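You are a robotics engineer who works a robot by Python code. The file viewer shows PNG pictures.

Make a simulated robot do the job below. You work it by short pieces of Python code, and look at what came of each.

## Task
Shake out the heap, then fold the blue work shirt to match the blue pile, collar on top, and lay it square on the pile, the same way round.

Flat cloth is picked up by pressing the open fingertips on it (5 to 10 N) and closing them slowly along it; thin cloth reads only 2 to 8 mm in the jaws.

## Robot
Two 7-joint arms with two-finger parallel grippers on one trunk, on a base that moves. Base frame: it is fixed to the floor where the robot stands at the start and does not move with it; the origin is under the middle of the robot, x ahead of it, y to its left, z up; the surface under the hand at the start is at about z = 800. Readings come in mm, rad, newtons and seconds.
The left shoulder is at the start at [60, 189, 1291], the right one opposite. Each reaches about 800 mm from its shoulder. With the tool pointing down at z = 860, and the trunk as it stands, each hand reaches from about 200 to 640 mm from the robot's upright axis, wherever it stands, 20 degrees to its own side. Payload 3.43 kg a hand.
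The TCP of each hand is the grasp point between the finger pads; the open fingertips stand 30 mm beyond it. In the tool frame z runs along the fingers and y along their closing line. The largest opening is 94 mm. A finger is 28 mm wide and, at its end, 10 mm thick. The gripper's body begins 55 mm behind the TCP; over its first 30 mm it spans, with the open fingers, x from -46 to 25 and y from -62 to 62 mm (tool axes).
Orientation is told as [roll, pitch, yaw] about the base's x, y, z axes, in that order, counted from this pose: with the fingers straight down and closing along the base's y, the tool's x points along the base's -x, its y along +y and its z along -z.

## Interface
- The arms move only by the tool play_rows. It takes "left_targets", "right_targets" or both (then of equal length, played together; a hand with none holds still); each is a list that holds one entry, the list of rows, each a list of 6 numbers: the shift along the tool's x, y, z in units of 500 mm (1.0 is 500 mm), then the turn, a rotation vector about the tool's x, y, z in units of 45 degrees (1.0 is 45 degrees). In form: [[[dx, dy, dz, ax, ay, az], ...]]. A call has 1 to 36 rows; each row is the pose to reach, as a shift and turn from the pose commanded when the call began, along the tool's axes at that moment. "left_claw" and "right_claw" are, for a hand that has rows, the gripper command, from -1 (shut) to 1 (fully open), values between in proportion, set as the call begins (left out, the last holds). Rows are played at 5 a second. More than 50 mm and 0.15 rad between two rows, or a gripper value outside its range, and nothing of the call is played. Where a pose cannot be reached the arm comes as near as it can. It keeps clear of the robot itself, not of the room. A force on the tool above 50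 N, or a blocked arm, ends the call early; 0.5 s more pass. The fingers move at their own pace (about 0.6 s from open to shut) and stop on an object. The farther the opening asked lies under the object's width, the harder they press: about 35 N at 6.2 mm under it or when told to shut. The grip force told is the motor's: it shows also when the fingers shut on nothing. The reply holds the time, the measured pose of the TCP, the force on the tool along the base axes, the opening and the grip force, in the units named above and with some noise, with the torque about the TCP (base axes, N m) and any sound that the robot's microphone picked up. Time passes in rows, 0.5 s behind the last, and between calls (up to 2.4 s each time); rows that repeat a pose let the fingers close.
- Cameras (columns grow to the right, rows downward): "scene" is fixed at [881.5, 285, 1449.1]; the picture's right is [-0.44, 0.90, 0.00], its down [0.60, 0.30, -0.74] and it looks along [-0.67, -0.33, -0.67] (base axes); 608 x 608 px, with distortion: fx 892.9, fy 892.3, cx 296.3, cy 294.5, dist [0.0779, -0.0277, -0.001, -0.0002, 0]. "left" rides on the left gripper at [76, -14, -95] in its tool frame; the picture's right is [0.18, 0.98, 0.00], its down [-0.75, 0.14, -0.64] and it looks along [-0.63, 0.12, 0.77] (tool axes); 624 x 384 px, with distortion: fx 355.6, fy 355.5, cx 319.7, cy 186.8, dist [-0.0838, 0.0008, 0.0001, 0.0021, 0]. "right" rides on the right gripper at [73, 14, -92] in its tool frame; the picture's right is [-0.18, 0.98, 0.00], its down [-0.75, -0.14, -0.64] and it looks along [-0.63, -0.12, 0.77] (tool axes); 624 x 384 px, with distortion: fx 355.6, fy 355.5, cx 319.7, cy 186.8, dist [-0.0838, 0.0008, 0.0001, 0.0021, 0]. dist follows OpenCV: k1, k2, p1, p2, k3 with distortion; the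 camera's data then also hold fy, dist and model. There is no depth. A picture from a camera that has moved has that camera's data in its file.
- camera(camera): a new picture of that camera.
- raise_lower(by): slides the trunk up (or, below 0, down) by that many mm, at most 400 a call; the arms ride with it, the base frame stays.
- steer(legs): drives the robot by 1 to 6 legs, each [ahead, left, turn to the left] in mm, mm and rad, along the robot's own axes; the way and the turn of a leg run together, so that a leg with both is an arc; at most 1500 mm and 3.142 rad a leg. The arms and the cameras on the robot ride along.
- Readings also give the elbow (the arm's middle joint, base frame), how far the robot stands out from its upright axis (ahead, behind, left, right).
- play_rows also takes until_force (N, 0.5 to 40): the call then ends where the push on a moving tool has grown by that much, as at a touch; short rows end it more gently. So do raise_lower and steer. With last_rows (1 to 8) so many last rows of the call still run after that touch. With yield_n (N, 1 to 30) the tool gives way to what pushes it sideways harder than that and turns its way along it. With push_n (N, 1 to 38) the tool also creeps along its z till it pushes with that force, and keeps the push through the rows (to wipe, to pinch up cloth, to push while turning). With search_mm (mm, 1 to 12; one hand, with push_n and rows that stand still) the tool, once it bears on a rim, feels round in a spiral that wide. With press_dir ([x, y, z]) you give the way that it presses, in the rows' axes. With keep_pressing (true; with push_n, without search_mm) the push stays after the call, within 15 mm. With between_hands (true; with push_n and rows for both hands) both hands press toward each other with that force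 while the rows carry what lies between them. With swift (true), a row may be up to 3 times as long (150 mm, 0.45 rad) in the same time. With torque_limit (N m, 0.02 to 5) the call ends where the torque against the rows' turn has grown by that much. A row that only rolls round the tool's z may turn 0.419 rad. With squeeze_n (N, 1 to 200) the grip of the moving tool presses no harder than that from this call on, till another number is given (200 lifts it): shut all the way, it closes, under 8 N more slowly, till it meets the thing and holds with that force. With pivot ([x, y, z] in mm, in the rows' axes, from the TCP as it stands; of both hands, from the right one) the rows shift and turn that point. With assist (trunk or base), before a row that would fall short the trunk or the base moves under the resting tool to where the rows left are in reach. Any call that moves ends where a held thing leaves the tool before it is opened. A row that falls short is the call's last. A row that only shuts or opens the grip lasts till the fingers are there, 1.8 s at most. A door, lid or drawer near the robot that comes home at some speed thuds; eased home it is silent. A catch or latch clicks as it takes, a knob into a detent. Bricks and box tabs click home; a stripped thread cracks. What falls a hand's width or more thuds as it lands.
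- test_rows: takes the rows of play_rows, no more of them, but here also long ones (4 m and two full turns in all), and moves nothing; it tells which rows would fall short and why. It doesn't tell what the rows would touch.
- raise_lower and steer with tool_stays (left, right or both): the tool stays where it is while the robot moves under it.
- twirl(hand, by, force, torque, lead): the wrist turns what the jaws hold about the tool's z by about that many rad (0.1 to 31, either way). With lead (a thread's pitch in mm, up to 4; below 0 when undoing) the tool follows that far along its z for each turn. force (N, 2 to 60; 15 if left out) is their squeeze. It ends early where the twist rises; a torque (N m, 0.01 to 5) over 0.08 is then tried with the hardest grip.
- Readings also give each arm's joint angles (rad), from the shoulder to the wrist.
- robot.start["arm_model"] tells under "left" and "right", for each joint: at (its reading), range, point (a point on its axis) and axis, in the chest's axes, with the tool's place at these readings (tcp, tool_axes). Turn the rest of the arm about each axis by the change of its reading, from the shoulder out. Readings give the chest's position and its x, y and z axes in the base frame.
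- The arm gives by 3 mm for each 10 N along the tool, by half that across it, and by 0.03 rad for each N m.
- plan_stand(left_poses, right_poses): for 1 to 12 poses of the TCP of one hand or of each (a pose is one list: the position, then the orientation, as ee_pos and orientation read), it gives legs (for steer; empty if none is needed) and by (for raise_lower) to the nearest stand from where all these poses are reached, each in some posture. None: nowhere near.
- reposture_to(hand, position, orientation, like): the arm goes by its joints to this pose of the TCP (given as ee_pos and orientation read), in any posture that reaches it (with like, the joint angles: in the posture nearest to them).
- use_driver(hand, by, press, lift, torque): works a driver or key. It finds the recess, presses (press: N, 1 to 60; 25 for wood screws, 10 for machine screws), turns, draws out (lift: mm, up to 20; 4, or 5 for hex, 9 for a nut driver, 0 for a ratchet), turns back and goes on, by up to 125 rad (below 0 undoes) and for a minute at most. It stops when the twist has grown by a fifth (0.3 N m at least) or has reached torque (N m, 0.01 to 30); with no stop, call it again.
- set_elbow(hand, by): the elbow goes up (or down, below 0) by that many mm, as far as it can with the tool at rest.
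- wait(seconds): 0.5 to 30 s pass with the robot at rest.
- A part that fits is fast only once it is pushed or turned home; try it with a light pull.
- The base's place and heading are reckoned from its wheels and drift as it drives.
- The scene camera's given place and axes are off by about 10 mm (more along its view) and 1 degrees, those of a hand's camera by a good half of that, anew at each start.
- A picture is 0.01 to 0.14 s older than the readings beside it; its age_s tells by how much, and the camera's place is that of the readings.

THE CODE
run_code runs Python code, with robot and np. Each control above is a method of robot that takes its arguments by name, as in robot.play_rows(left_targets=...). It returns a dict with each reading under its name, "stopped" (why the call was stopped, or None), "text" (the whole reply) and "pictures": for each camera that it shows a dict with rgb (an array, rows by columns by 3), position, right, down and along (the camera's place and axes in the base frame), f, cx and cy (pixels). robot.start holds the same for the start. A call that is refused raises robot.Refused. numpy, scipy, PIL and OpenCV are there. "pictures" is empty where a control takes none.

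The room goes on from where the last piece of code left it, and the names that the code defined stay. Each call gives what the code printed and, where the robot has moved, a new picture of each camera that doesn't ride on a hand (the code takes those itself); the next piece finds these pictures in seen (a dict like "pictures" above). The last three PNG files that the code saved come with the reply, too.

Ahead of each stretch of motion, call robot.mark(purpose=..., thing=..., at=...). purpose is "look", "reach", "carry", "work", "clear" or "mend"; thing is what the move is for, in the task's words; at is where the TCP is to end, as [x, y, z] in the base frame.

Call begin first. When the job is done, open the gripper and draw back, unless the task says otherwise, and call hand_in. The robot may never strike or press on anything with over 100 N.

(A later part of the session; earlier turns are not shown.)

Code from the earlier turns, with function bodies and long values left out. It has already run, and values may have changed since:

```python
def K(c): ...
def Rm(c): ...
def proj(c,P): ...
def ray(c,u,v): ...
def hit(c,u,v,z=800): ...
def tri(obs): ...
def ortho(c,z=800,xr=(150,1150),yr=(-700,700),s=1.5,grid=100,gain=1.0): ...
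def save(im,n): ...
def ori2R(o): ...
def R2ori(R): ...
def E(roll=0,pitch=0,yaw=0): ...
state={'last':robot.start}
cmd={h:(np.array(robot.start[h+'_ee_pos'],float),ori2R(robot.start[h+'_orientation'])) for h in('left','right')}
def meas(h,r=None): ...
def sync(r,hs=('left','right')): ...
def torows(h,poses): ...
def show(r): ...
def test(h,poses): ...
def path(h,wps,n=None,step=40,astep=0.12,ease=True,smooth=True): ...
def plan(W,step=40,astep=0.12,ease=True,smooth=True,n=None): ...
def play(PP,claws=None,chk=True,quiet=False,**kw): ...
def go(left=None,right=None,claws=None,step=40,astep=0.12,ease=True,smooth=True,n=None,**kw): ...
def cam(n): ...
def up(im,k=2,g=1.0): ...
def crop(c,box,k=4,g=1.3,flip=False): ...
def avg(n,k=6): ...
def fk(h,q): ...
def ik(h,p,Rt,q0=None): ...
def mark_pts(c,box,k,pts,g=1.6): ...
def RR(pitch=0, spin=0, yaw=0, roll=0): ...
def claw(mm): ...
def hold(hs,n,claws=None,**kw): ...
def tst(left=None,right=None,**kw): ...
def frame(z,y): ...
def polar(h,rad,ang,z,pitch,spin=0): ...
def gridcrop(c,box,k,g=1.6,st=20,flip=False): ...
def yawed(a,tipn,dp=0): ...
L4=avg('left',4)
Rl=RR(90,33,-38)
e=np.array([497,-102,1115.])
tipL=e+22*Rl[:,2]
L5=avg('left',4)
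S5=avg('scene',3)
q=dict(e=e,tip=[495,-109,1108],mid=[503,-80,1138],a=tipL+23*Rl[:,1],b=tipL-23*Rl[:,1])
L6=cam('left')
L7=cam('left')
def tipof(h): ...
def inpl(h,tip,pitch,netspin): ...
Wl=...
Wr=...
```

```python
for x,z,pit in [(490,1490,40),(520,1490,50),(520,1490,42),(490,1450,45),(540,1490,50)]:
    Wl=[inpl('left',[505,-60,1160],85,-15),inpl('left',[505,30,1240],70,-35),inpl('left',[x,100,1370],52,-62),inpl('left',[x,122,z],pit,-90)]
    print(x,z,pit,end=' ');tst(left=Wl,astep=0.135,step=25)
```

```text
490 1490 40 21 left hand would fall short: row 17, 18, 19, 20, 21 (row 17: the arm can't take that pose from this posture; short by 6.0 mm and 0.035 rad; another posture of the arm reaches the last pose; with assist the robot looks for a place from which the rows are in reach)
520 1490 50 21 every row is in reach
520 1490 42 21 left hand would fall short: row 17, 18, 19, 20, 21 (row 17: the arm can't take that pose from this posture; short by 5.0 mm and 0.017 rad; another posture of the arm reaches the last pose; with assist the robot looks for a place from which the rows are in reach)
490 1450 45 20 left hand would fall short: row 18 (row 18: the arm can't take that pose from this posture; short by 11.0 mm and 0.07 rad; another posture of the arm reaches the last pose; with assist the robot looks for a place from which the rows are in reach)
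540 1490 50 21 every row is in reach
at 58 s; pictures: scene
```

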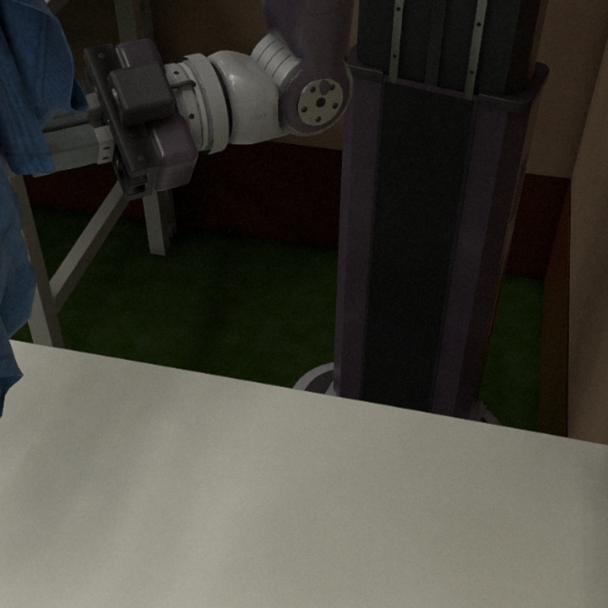

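```python
Wl=[inpl('left',[505,-60,1160],85,-15),inpl('left',[505,30,1240],70,-35),inpl('left',[520,100,1370],52,-62),inpl('left',[520,122,1490],50,-90)]
Wr=[inpl('right',[555,-110,1545],46,85),inpl('right',[540,-185,1545],46,25),inpl('right',[525,-255,1520],46,-35),inpl('right',[520,-283,1490],46,-90)]
PP=plan({'left':Wl,'right':Wr},step=25,astep=0.135); N=len(PP['left']); print(N)
robot.mark(purpose='work',thing='blue work shirt (spread it by the shoulders)',at=list(Wl[-1][0]))
k=12
r=play({h:p[:k] for h,p in PP.items()})
if r and not r['stopped']: r=play({h:p[k:] for h,p in PP.items()})
print(state['last']['left_joint angles'],state['last']['right_joint angles'])
save(up(cam('right')['rgb'],1,1.4),'r.png'); save(up(cam('left')['rgb'],1,1.4),'l.png')
```

```text
29
t 62.5 stopped None
  left [477.5, 20.4, 1228.5] [ 25.8 -70.8 -49.7] F [0.0, 0.2, 0.0] gap 5.8 grip 35.2 elb [240.0, 118.1, 1555.8]
  right [519.5, -170.4, 1566.8] [-31.9 -35.9  49.1] F [-0.2, 0.0, -0.7] gap 3.7 grip 35.2 elb [97.0, -186.9, 1729.9]
t 68.6 stopped None
  left [495.3, 123.2, 1510.8] [ 49.9  -6.1 -92.7] F [-2.0, -0.2, -2.7] gap 5.8 grip 34.6 elb [82.9, 185.1, 1730.9]
  right [496.1, -279.3, 1512.0] [ 45.7  -8.3 -93.4] F [-0.3, 0.2, 0.2] gap 3.7 grip 35.1 elb [92.9, -196.0, 1729.9]
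[-0.157, -0.003, -0.066, 2.096, -0.068, 0.241, -1.353] [0.208, 0.023, -0.052, 2.007, 0.016, 0.356, 1.349]
at 71 s; pictures: scene, r.png, l.png
```

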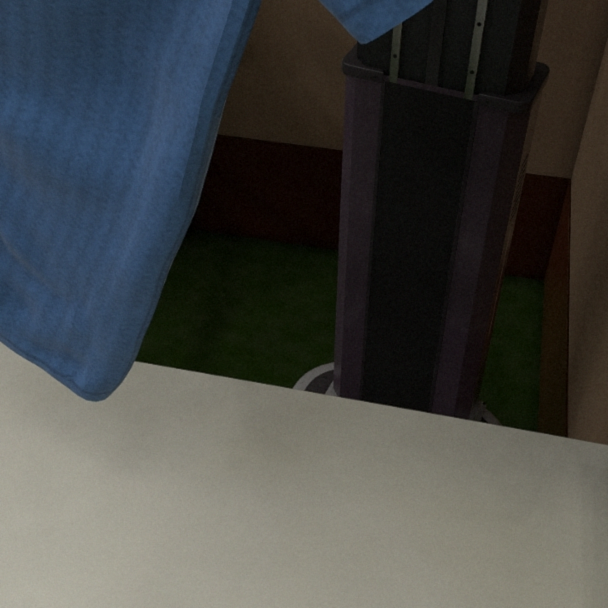

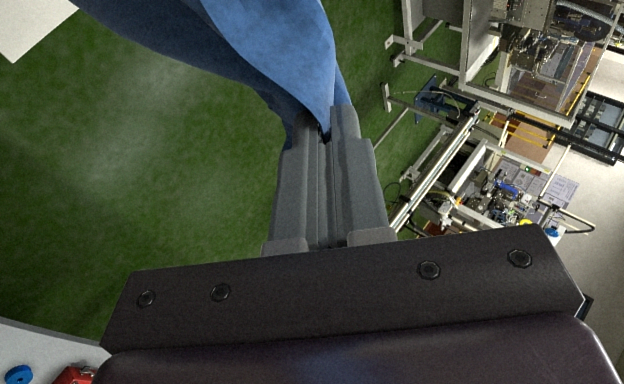

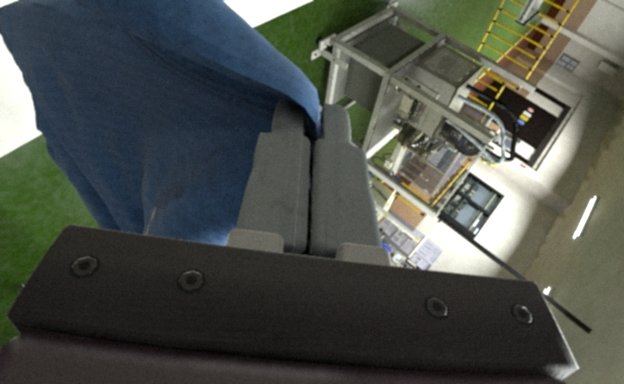

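```python
S6=cam('scene')
def hitx(c,u,v,x):
    d=ray(c,u,v); p=np.asarray(c['position']); return p+d*(x-p[0])/d[0]
for x in(480,520,560): print(hitx(S6,100,400,x).round(),hitx(S6,0,342,x).round(),hitx(S6,362,42,x).round())
robot.mark(purpose='work',thing='blue work shirt (shake out)',at=list(cmd['left'][0]))
offs=[(10,50),(25,90),(10,-20),(-10,-20),(10,60),(25,90),(10,-20),(-10,-20),(10,60),(25,90),(10,-20),(0,-10),(0,0),(0,0)]
PP={h:[(cmd[h][0]+np.array([dx,sg*4*min(1,(i+1)/6),dz]),cmd[h][1]) for i,(dx,dz) in enumerate(offs)] for h,sg in(('left',1),('right',-1))}
r=play(PP,swift=True)
r=robot.wait(seconds=1); state['last']=r; show(r)
save(up(cam('right')['rgb'],1,1.4),'r.png'); save(up(cam('left')['rgb'],2,1.8),'l.png')
```

```text
[ 480. -108.  840.] [ 480. -212.  868.] [ 480.  126. 1236.]
[520. -69. 901.] [ 520. -163.  926.] [ 520.  142. 1257.]
[560. -30. 961.] [ 560. -113.  983.] [ 560.  157. 1278.]
t 79.0 stopped None
  left [495.5, 127.3, 1511.3] [ 49.9  -6.5 -92.7] F [0.2, 0.3, -0.2] gap 5.8 grip 35.2 elb [81.8, 186.1, 1730.1]
  right [496.0, -284.2, 1512.0] [ 45.7  -8.3 -93.4] F [-0.3, 0.3, 0.0] gap 3.7 grip 35.8 elb [93.1, -196.0, 1728.9]
t 80.4 stopped None
  left [495.2, 127.5, 1511.2] [ 49.9  -6.5 -92.7] F [0.3, -0.3, 0.2] gap 5.8 grip 35.3 elb [81.8, 186.1, 1730.1]
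  right [496.1, -284.1, 1511.8] [ 45.7  -8.3 -93.4] F [-0.4, 0.3, 0.0] gap 3.7 grip 35.4 elb [93.1, -196.0, 1728.9]
at 82 s; pictures: scene, r.png, l.png
```

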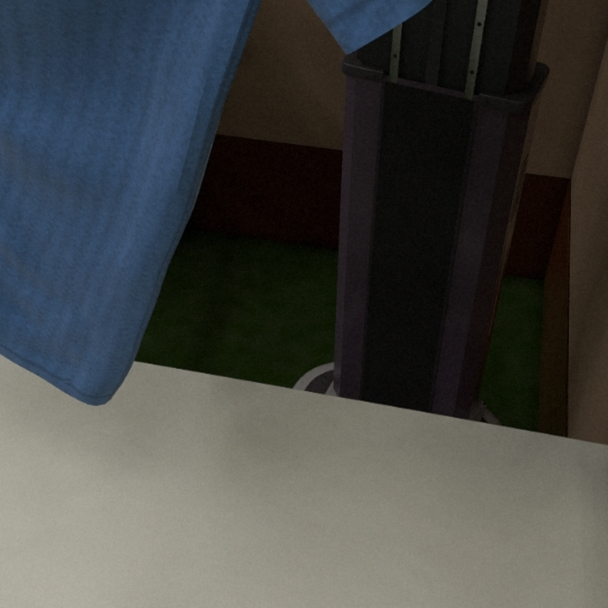

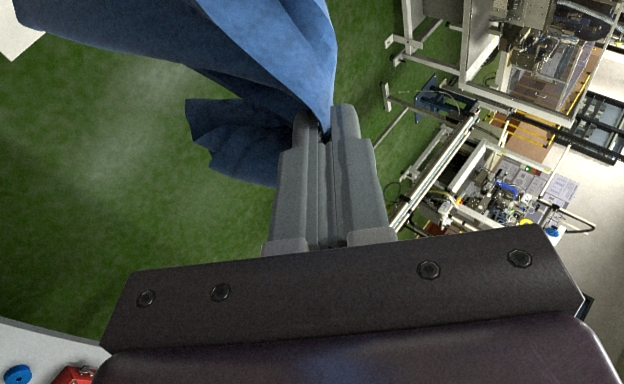

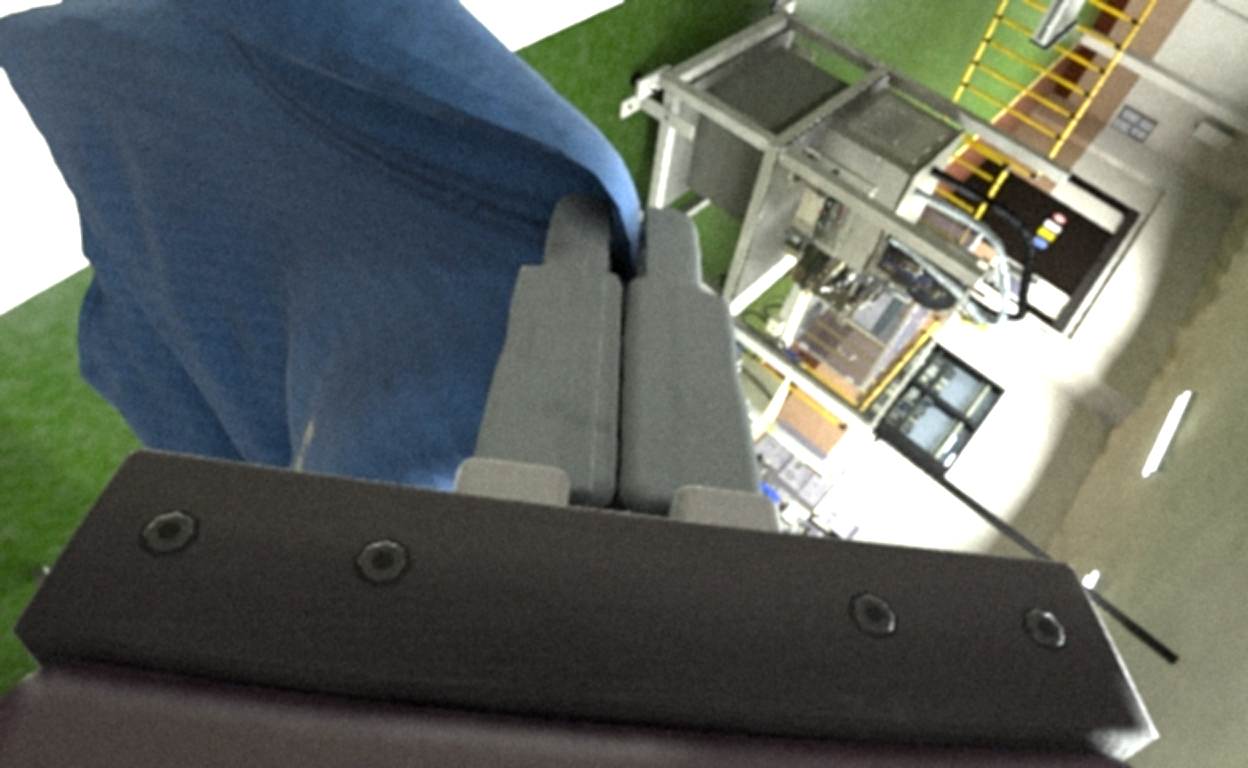

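```python
S7=avg('scene',6); L8=avg('left',4); R9=avg('right',4)
save(crop(S7,(0,0,460,430),2.5,2.4),'a.png'); save(crop(R9,(0,0,380,230),3,2.2),'b.png')
for n,c,uv in (('L',L8,[(0,22),(42,125),(40,185),(75,225),(150,225)]),('R',R9,[(47,32),(188,100),(210,165),(185,65)])):
    for u,v in uv: print(n,u,v,[hit(c,u,v,z).round() for z in (1300,1100,900)])
```

```text
L 0 22 [array([ 454.,  105., 1300.]), array([ 483.,   20., 1100.]), array([511., -65., 900.])]
L 42 125 [array([ 458.,   27., 1300.]), array([ 491., -120., 1100.]), array([ 523., -267.,  900.])]
L 40 185 [array([ 441.,  -27., 1300.]), array([ 460., -216., 1100.]), array([ 479., -406.,  900.])]
L 75 225 [array([ 454.,  -91., 1300.]), array([ 483., -331., 1100.]), array([ 512., -571.,  900.])]
L 150 225 [array([ 526., -150., 1300.]), array([ 612., -437., 1100.]), array([ 698., -723.,  900.])]
R 47 32 [array([ 474., -264., 1300.]), array([ 494., -312., 1100.]), array([ 515., -361.,  900.])]
R 188 100 [array([ 541., -357., 1300.]), array([ 610., -474., 1100.]), array([ 680., -590.,  900.])]
R 210 165 [array([ 534., -431., 1300.]), array([ 598., -601., 1100.]), array([ 661., -771.,  900.])]
R 185 65 [array([ 551., -329., 1300.]), array([ 627., -424., 1100.]), array([ 704., -519.,  900.])]
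at 84 s; pictures: a.png, b.png
```

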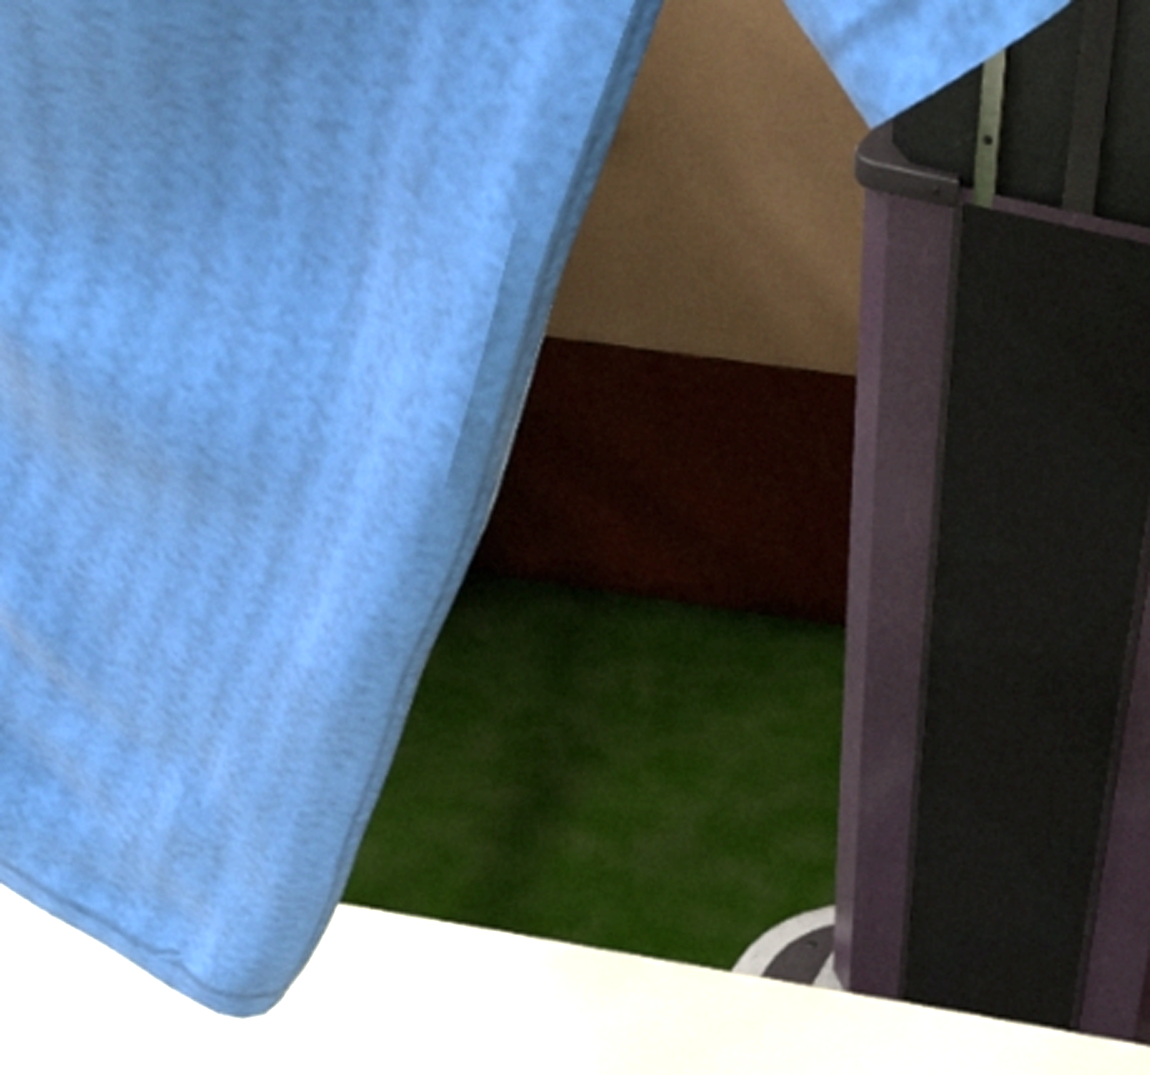

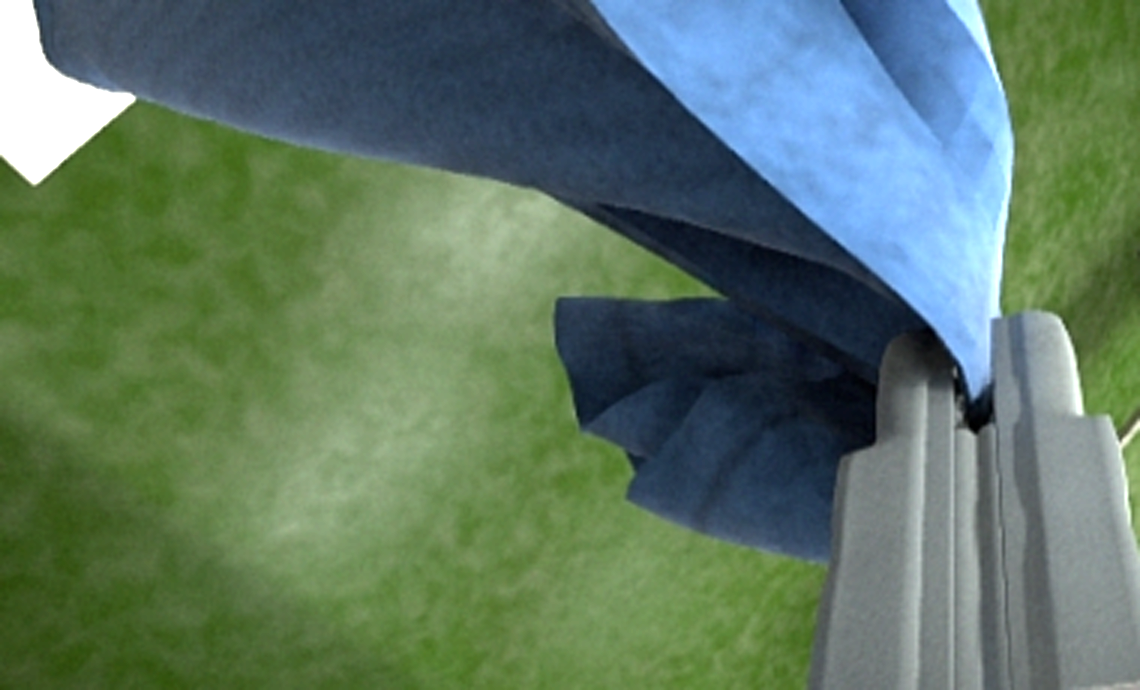

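```python
Wr=[inpl('right',[510,-210,1340],58,-55),inpl('right',[495,-80,1200],75,-10)]
Wl=[inpl('left',[535,112,1530],48,-90),inpl('left',[550,95,1555],46,-90)]
robot.mark(purpose='mend',thing='blue work shirt (regrip at the shoulder)',at=list(Wr[-1][0]))
r=go(left=Wl,right=Wr,step=35,astep=0.13)
if r:
    r=hold(['right'],2,{'right':claw(60)},quiet=True)
    r=go(right=[inpl('right',[400,-125,1135],82,10)],step=30)
    r=robot.wait(seconds=1.5); state['last']=r
    print(r['right_joint angles'])
    S8=avg('scene',4); R10=avg('right',4); L9=cam('left')
    save(up(R10['rgb'][::-1,::-1].copy(),2,1.6),'r.png'); save(up(L9['rgb'],1,1.5),'l.png');save(crop(S8,(0,0,500,500),2,2.0),'a.png')
```

```text
t 88.4 stopped None
  left [526.3, 98.5, 1577.4] [ 45.6  -7.8 -93.5] F [0.0, 0.2, -1.2] gap 2.7 grip 35.0 elb [111.0, 178.9, 1728.0]
  right [466.2, -87.5, 1208.5] [ 57.2 -62.1 -46.3] F [-0.5, 0.0, 1.1] gap 3.7 grip 34.9 elb [284.1, -133.1, 1534.0]
t 92.4 stopped None
  left [526.6, 98.1, 1577.2] [ 45.6  -7.8 -93.5] F [0.2, 0.4, -0.9] gap 2.7 grip 35.0 elb [111.8, 178.9, 1724.1]
  right [370.7, -131.8, 1139.8] [  5.4 -82.2   5.3] F [-0.1, 0.1, 1.4] gap 59.8 grip 0.0 elb [271.0, -152.0, 1419.9]
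[-0.175, 0.66, 1.461, 1.538, -0.014, -1.95, 0.007]
at 97 s; pictures: scene, r.png, l.png, a.png
```

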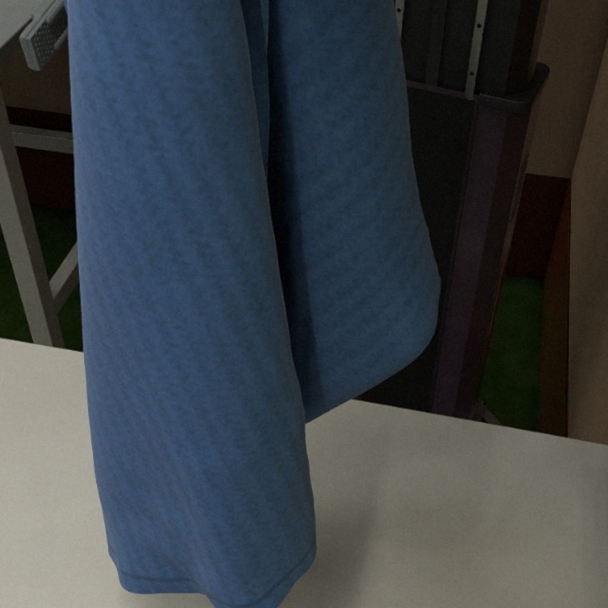

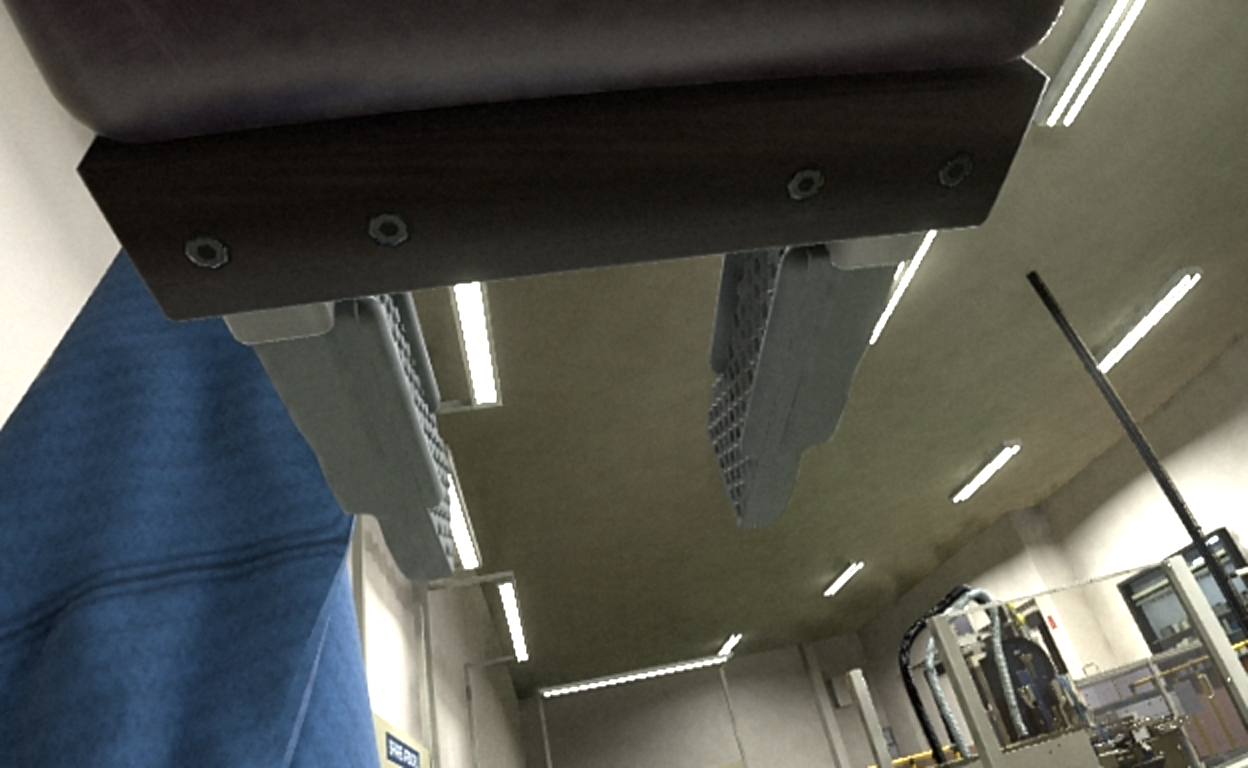

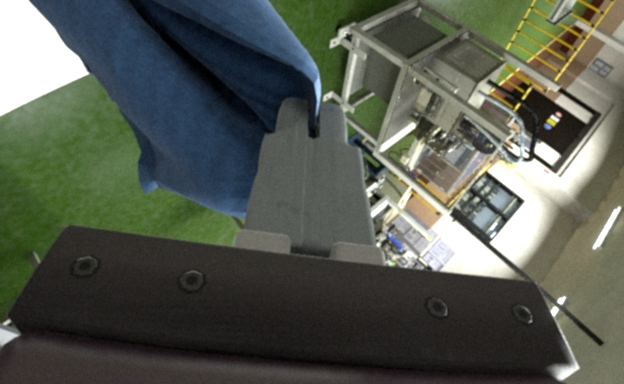

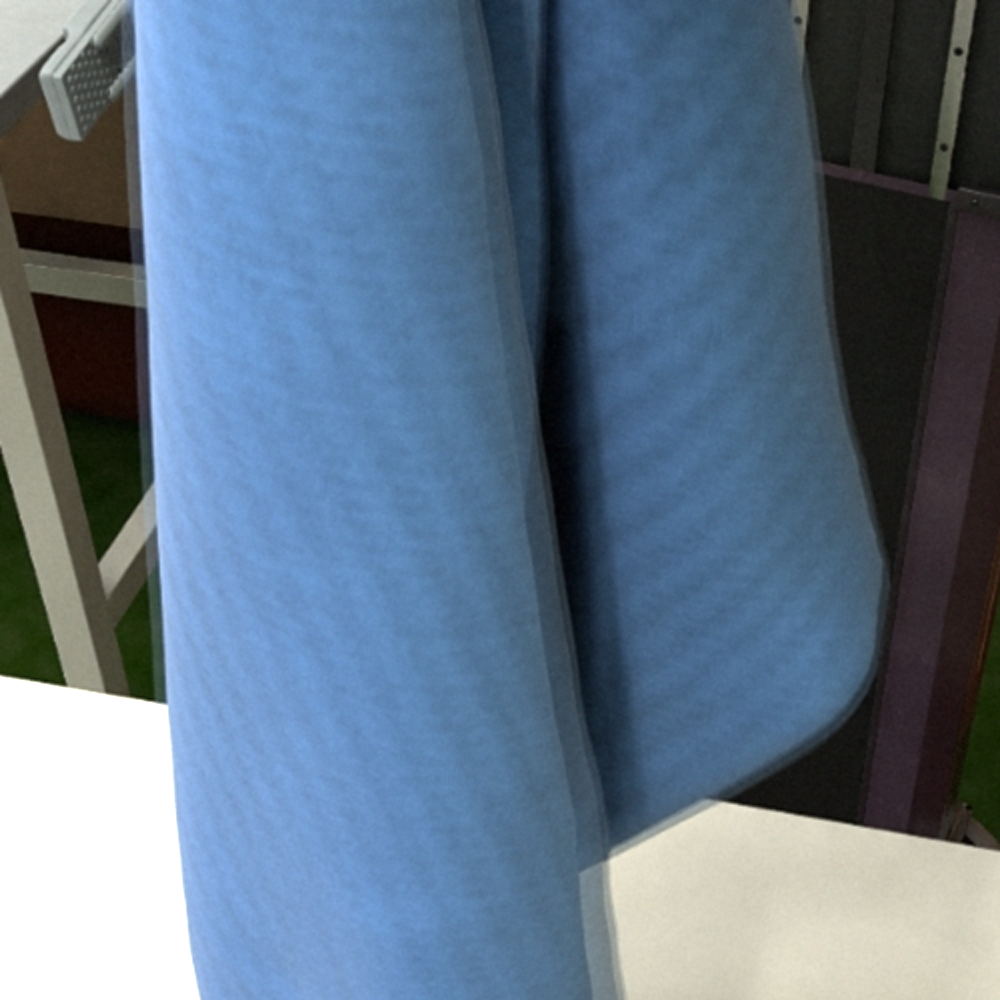

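```python
R10=avg('right',3); L9=avg('left',3)
for n,(u,v) in dict(tip=(449,114),seam=(570,90)).items():
    print(n)
    for d in range(150,400,25):
        p=R10['position']+d*ray(R10,u,v); print('  ',d,p.round(),proj(L9,p)[0].round(),round(np.linalg.norm(p-tipof('left'))))
save(gridcrop(L9,(20,0,360,240),3,2.0),'a.png'); save(gridcrop(R10,(380,0,624,260),4,2.0,flip=True),'b.png')
```

```text
tip
   150 [ 394.  -75. 1138.] [-69.  78.] 477
   175 [ 415.  -65. 1147.] [-52.  69.] 459
   200 [ 435.  -55. 1157.] [-35.  60.] 441
   225 [ 456.  -45. 1166.] [-16.  50.] 424
   250 [ 477.  -35. 1176.] [ 3. 41.] 407
   275 [ 497.  -25. 1186.] [23. 32.] 392
   300 [ 518.  -14. 1195.] [43. 22.] 377
   325 [ 539.   -4. 1205.] [65. 13.] 364
   350 [ 560.    6. 1215.] [86.  4.] 352
   375 [ 580.   16. 1224.] [108.  -5.] 341
seam
   150 [ 373.  -40. 1130.] [-10000. -10000.] 480
   175 [ 390.  -24. 1138.] [-10000. -10000.] 462
   200 [ 408.   -8. 1147.] [-10000. -10000.] 445
   225 [ 425.    8. 1155.] [-66.   7.] 428
   250 [ 442.   24. 1163.] [-52. -10.] 413
   275 [ 459.   40. 1172.] [-38. -28.] 398
   300 [ 476.   56. 1180.] [-23. -46.] 384
   325 [ 494.   73. 1188.] [ -6. -64.] 372
   350 [ 511.   89. 1197.] [ 12. -83.] 361
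   375 [ 528.  105. 1205.] [  31. -102.] 351
at 97 s; pictures: a.png, b.png
```

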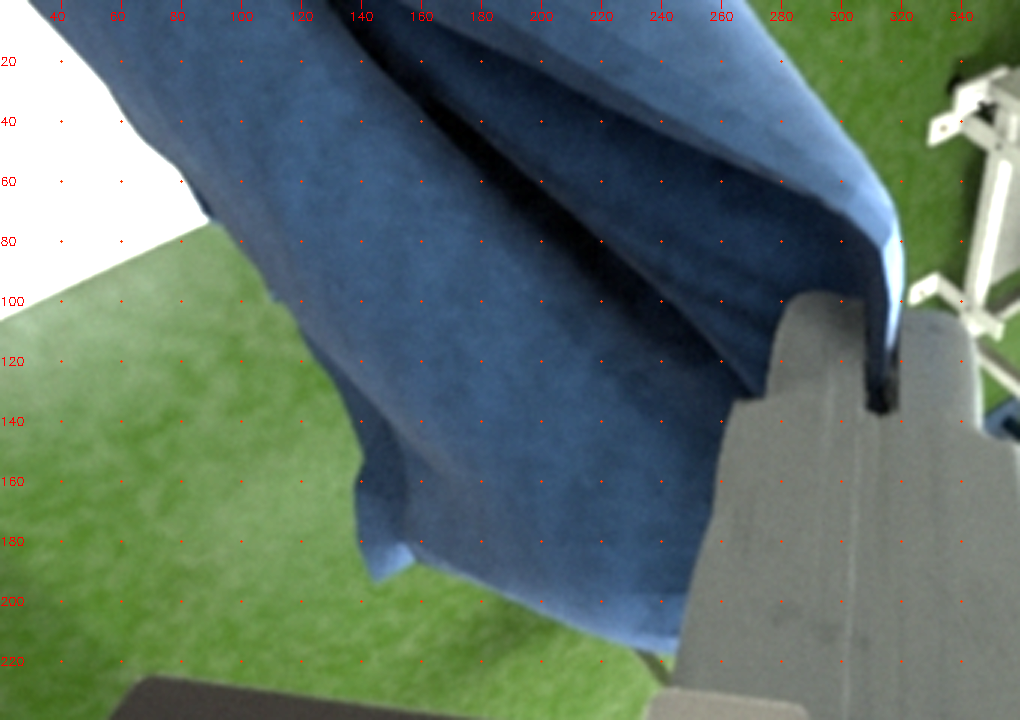

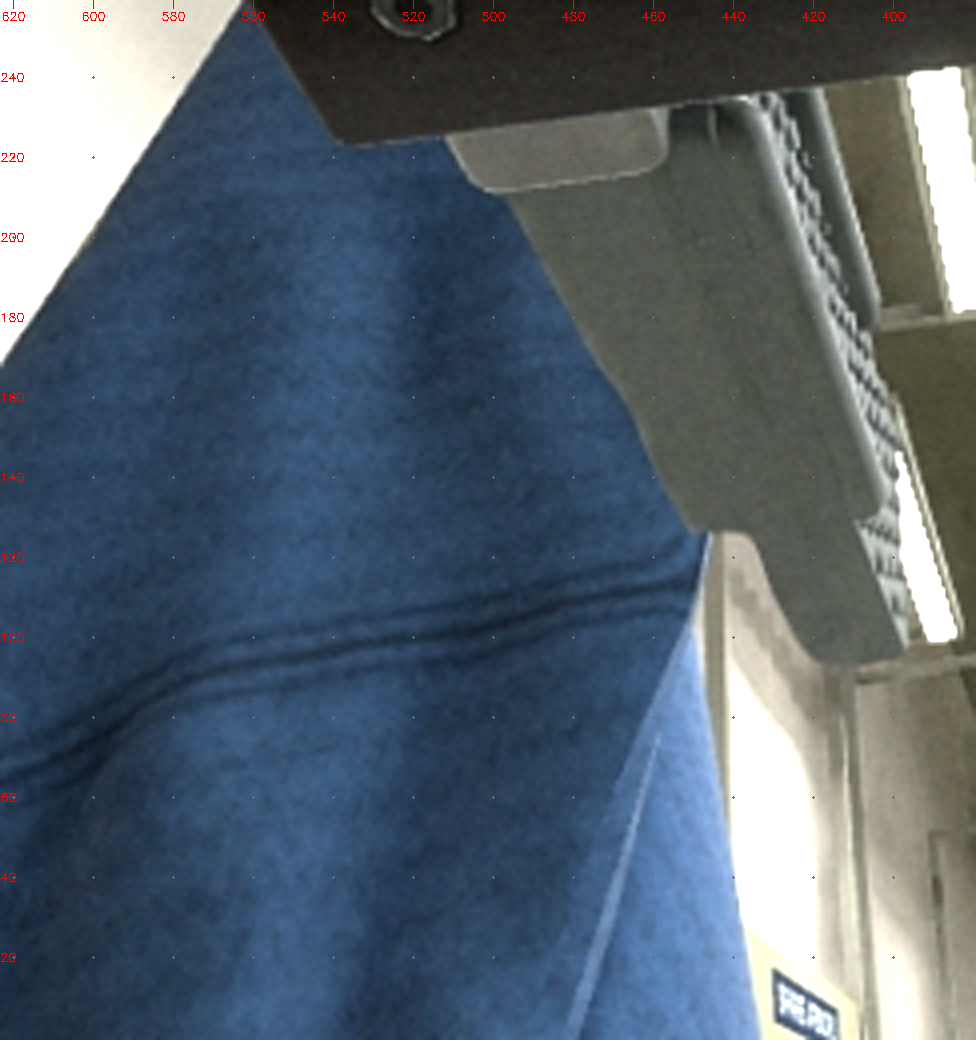

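```python
Wr=[([430,-150,1165],RR(85,0,35)),([500,-135,1190],RR(88,0,72))]
robot.mark(purpose='reach',thing='shoulder of the blue work shirt',at=[520,-30,1200])
r=go(right=Wr,astep=0.13)
print(r['right_joint angles'])
R11=avg('right',3); save(gridcrop(R11,(130,0,500,240),3,1.9,flip=True),'b.png')
```

```text
t 99.1 stopped None
  left [526.2, 97.5, 1577.5] [ 45.6  -7.7 -93.5] F [-0.2, 0.3, -1.2] gap 2.7 grip 35.4 elb [109.9, 179.0, 1724.9]
  right [499.0, -136.0, 1189.9] [ -2.8 -88.   75. ] F [-0.4, 0.4, 0.5] gap 59.8 grip 0.1 elb [317.1, -286.1, 1440.8]
[0.363, 0.913, 0.846, 1.031, -1.632, -1.557, 0.346]
at 100 s; pictures: scene, b.png
```

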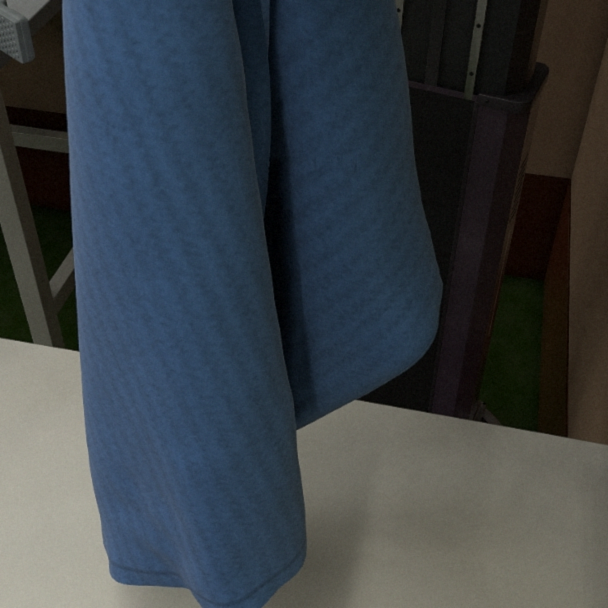

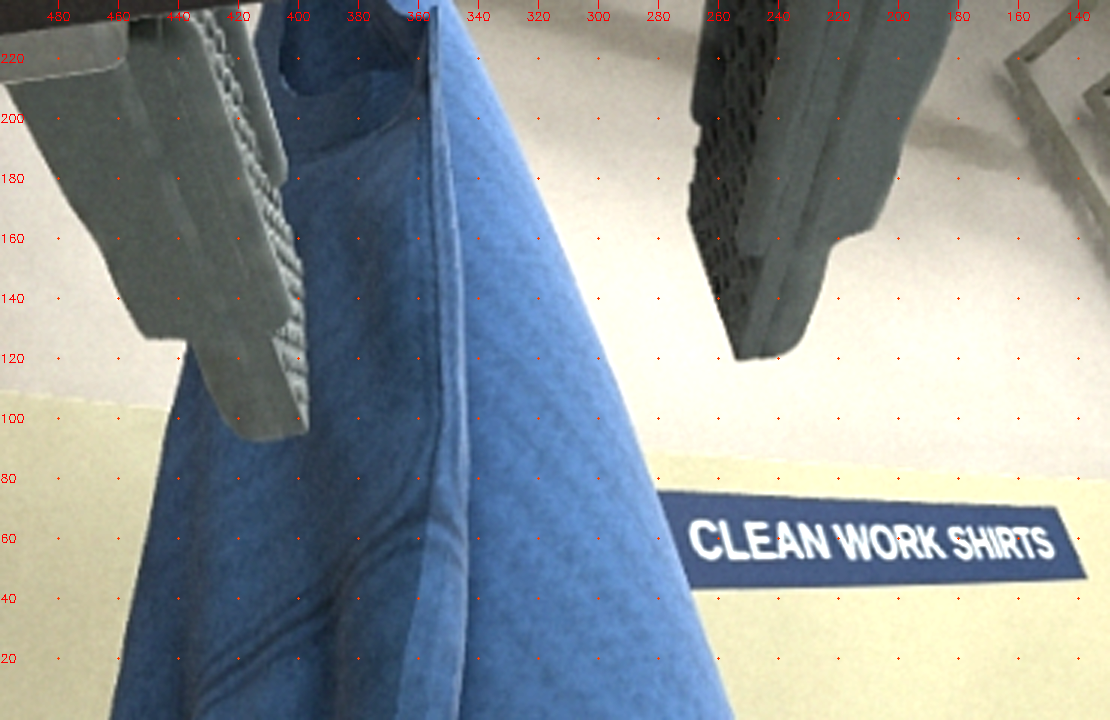

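```python
R11=avg('right',2)
for a,b in [((353,67),(449,113)),((348,64),(449,113)),((388,43),(505,100)),((430,12),(570,92))]:
    p,e=tri([(R11,*a),(R10,*b)]); print(p.round(),np.round(e,1),np.linalg.norm(p-tipof('left')).round())
save(gridcrop(R11,(280,0,460,240),4,1.9,flip=True),'b.png')
for d in (260,280,300,320): print((R11['position']+d*ray(R11,355,205)).round(),(R11['position']+(d-40)*ray(R11,350,120)).round())
```

```text
[ 520.  -13. 1197.] [1.3 1.3] 375.0
[ 524.  -12. 1197.] [0.1 0.1] 375.0
[ 506.   25. 1193.] [3.9 3.9] 371.0
[ 480.   60. 1185.] [2.3 2.3] 378.0
[ 525.  -38. 1291.] [ 519.  -37. 1222.]
[ 530.  -24. 1304.] [ 525.  -21. 1232.]
[ 535.  -10. 1318.] [ 530.   -4. 1241.]
[ 540.    4. 1331.] [ 536.   13. 1250.]
at 100 s; pictures: b.png
```

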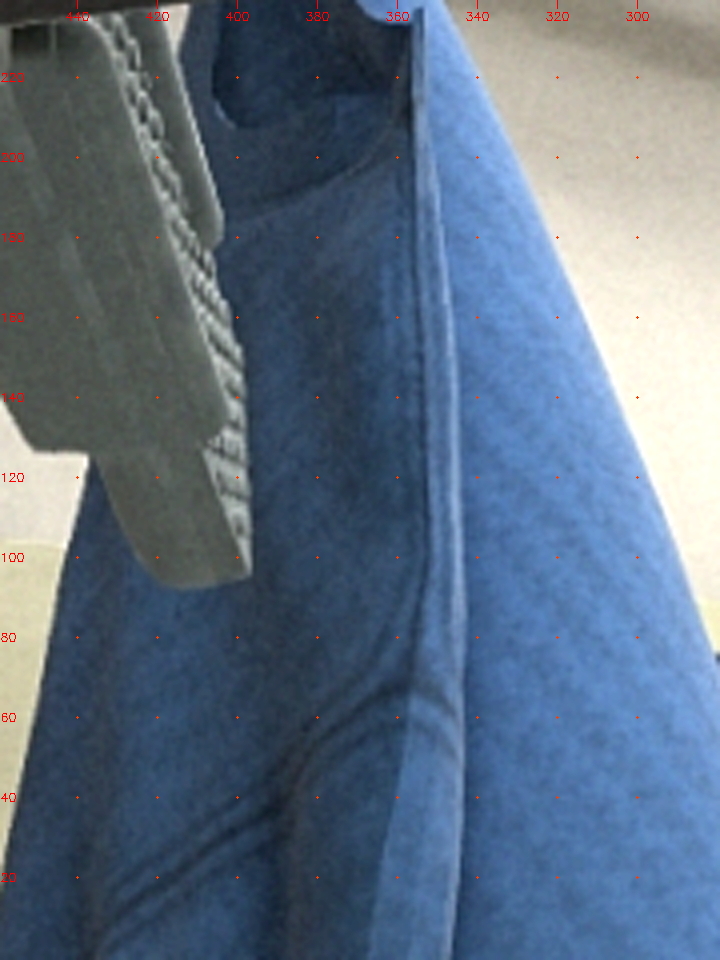

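```python
Rr2=RR(90,0,88); tipR=np.array([519,14,1207.])
r=go(right=[(tipR-85*Rr2[:,2],Rr2),(tipR-30*Rr2[:,2],Rr2)],step=22,claws={'right':claw(46)})
R12=cam('right'); save(up(R12['rgb'][::-1,::-1].copy(),2,1.7),'r.png')
```

```text
t 101.5 stopped None
  left [526.5, 98.0, 1577.3] [ 45.6  -7.8 -93.5] F [0.1, 0.4, -1.2] gap 2.7 grip 34.6 elb [109.9, 179.0, 1724.9]
  right [516.8, -17.0, 1208.1] [-53.6 -89.8 141.5] F [-0.4, 0.8, 0.4] gap 45.9 grip 0.1 elb [346.2, -209.9, 1430.2]
at 102 s; pictures: scene, r.png
```

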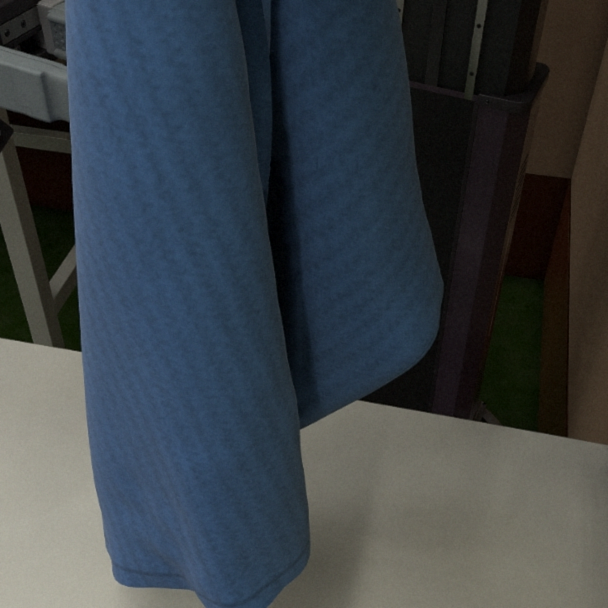

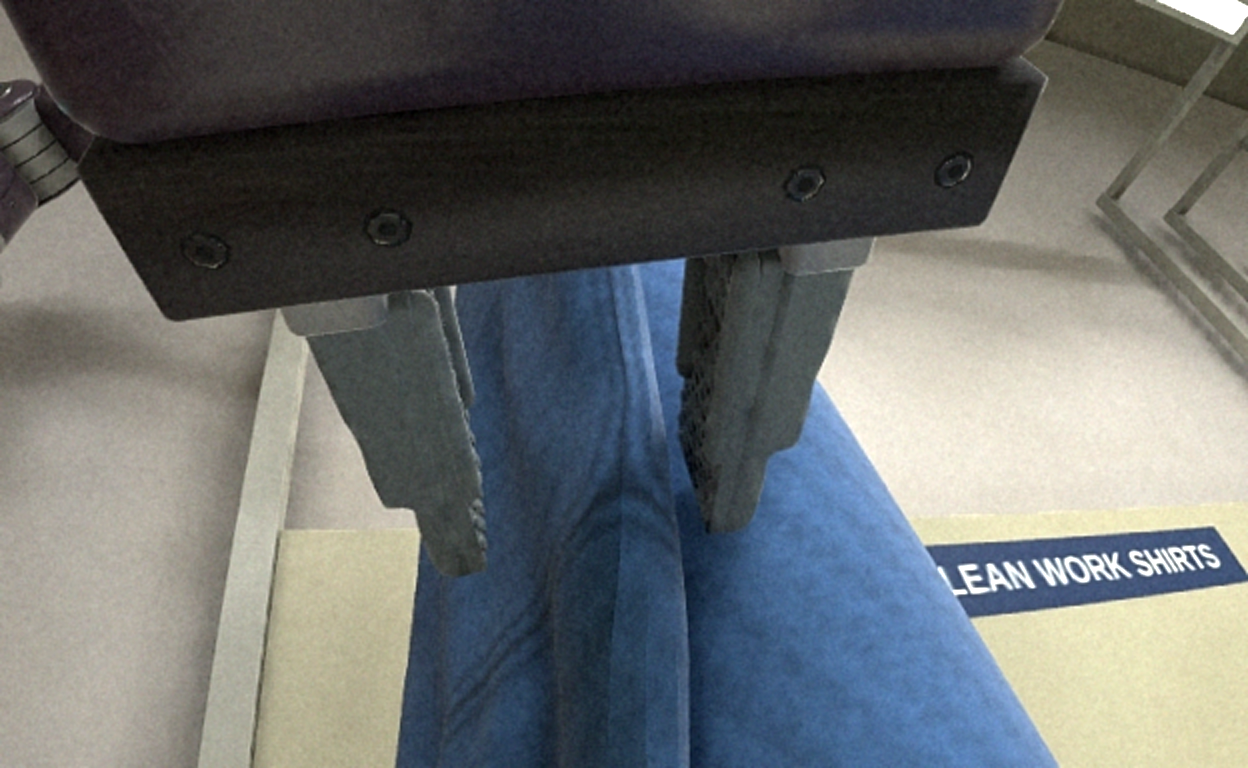

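```python
r=hold(['right'],5,{'right':-1})
Wr=[(np.array([515,-70,1245])-30*RR(85,10,52)[:,2],RR(85,10,52)),inpl('right',[515,-160,1310],74,40),inpl('right',[520,-230,1410],58,70),inpl('right',[520,-255,1490],50,90)]
Wl=[inpl('left',[542,100,1550],47,-90),inpl('left',[535,106,1535],48,-90),inpl('left',[527,112,1510],49,-90),inpl('left',[520,115,1490],50,-90)]
print([round(np.linalg.norm(a[0]+30*a[1][:,2]-b[0]-30*b[1][:,2])) for a,b in zip(Wl,Wr)],np.linalg.norm(tipof('left')-tipof('right')))
robot.mark(purpose='work',thing='blue work shirt (spread it by the shoulders)',at=list(Wr[-1][0]))
r=go(left=Wl,right=Wr,step=25,astep=0.135)
print(state['last']['left_joint angles'],state['last']['right_joint angles'])
save(up(cam('right')['rgb'],1,1.6),'r.png'); save(up(cam('left')['rgb'],1,1.6),'l.png')
```

```text
t 103.7 stopped None
  left [526.3, 97.8, 1577.4] [ 45.6  -7.8 -93.5] F [-0.1, 0.4, -1.4] gap 2.7 grip 34.8 elb [109.9, 179.0, 1724.9]
  right [517.0, -17.0, 1207.9] [-102.6  -89.8 -169.5] F [-0.5, 0.5, 0.3] gap 2.4 grip 34.8 elb [346.1, -209.9, 1429.2]
[350, 349, 356, 370] 358.6446709488376
NOT PLAYED: right hand would fall short: row 20, 21, 22 (row 20: the arm can't take that pose from this posture; short by 9.0 mm and 0.035 rad; another posture of the arm reaches the last pose; with assist the robot looks for a place from which the rows are in reach)
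[-0.194, 0.164, -0.222, 1.772, -0.002, 0.621, -1.379] [0.073, 1.031, 0.703, 0.902, -1.602, -1.588, 0.499]
at 104 s; pictures: scene, r.png, l.png
```

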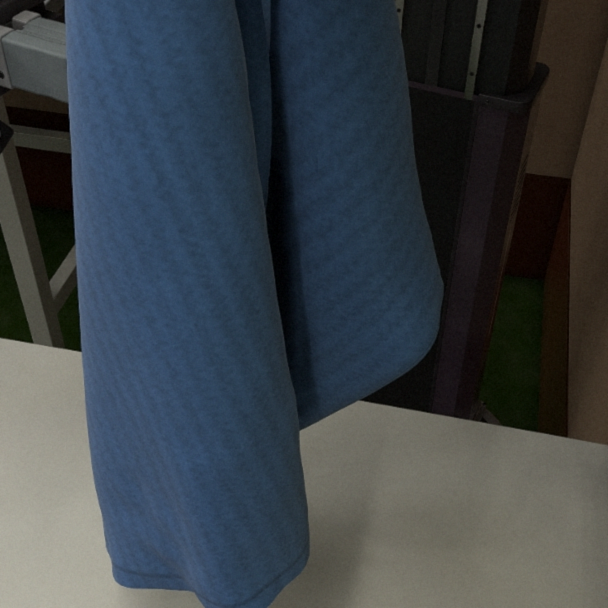

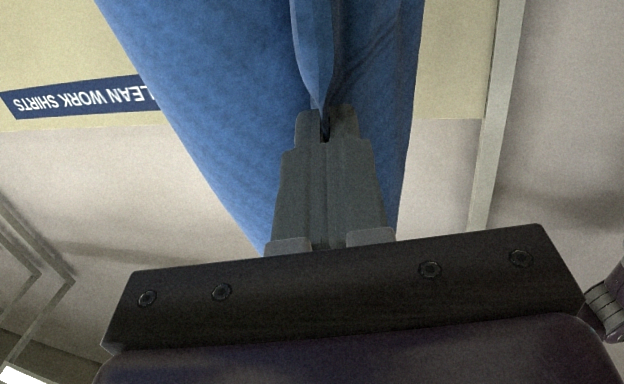

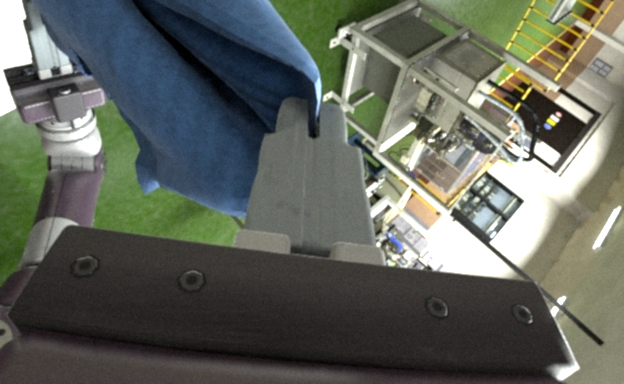

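```python
def mk(x,pit,z=1490,p3=58):
    Wr=[(np.array([515,-70,1245])-30*RR(85,10,52)[:,2],RR(85,10,52)),inpl('right',[x-5,-160,1310],74,40),inpl('right',[x,-226,1410],p3,70),inpl('right',[x,-245,z],pit,90)]
    Wl=[inpl('left',[542,100,1550],47,-90),inpl('left',[540,106,1535],48,-90),inpl('left',[x,112,1510],49,-90),inpl('left',[x,115,z],pit,-90)]
    return Wl,Wr
for a in [(540,50),(540,55,1490,62),(520,56,1490,64),(560,50),(540,50,1490,52)]:
    Wl,Wr=mk(*a); print(a,end=' '); tst(left=Wl,right=Wr,step=25,astep=0.135)
```

```text
(540, 50) 22 right hand would fall short: row 20, 21, 22 (row 20: the arm can't take that pose from this posture; short by 9.0 mm and 0.035 rad; another posture of the arm reaches the last pose; with assist the robot looks for a place from which the rows are in reach)
(540, 55, 1490, 62) 22 right hand would fall short: row 21 (row 21: the arm can't take that pose from this posture; short by 7.0 mm and 0.035 rad; another posture of the arm reaches the last pose; with assist the robot looks for a place from which the rows are in reach)
(520, 56, 1490, 64) 22 right hand would fall short: row 22 (row 22: the arm can't take that pose from this posture; short by 10.0 mm and 0.052 rad; another posture of the arm reaches the last pose; with assist the robot looks for a place from which the rows are in reach)
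(560, 50) 22 right hand would fall short: row 20, 21, 22 (row 20: the arm can't take that pose from this posture; short by 11.0 mm and 0.052 rad; another posture of the arm reaches the last pose; with assist the robot looks for a place from which the rows are in reach)
(540, 50, 1490, 52) 22 right hand would fall short: row 20, 21, 22 (row 20: the arm can't take that pose from this posture; short by 25.0 mm and 0.105 rad; another posture of the arm reaches the last pose; with assist the robot looks for a place from which the rows are in reach)
at 104 s; pictures: scene
```

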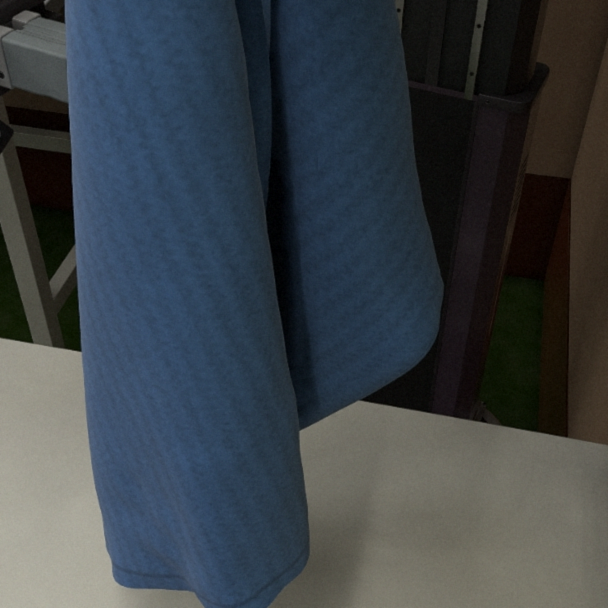

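```python
def mk(x,pit,z=1490):
    Wr=[(np.array([515,-70,1245])-30*RR(85,10,52)[:,2],RR(85,10,52)),inpl('right',[x-10,-160,1310],78,40),inpl('right',[x,-226,1410],pit+2,70),inpl('right',[x,-245,z],pit,90)]
    Wl=[inpl('left',[548,100,1550],50,-90),inpl('left',[545,106,1535],58,-90),inpl('left',[x,112,1510],pit-6,-90),inpl('left',[x,115,z],pit,-90)]
    return Wl,Wr
for a in [(540,70),(540,65),(560,70)]:
    Wl,Wr=mk(*a); print(a,end=' '); tst(left=Wl,right=Wr,step=25,astep=0.135)
```

```text
(540, 70) 22 every row is in reach
(540, 65) 22 every row is in reach
(560, 70) 22 every row is in reach
at 104 s; pictures: scene
```

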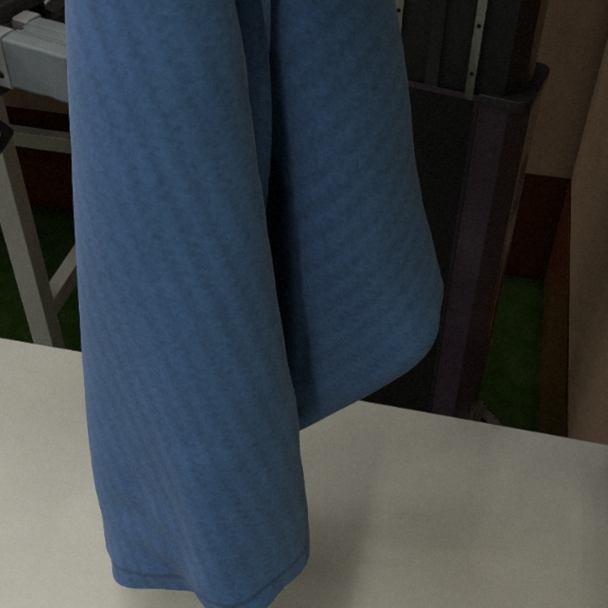

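```python
Wl,Wr=mk(540,70)
r=go(left=Wl,right=Wr,step=25,astep=0.135)
print(state['last']['left_joint angles'],state['last']['right_joint angles'])
save(up(cam('right')['rgb'],1,1.6),'r.png'); save(up(cam('left')['rgb'],1,1.6),'l.png')
```

```text
t 108.5 stopped None
  left [509.7, 117.6, 1502.7] [ 70.   -8.3 -95.9] F [-0.4, 0.3, -0.6] gap 2.7 grip 35.1 elb [87.0, 185.1, 1712.0]
  right [510.1, -242.3, 1501.7] [-70.2   6.2  85.8] F [-0.2, 0.6, 0.4] gap 2.4 grip 35.2 elb [94.0, -192.9, 1726.0]
[-0.159, -0.227, 0.407, 2.056, 0.005, -0.321, -1.421] [0.124, 0.01, -0.024, 2.313, -0.028, -0.386, -1.662]
at 110 s; pictures: scene, r.png, l.png
```

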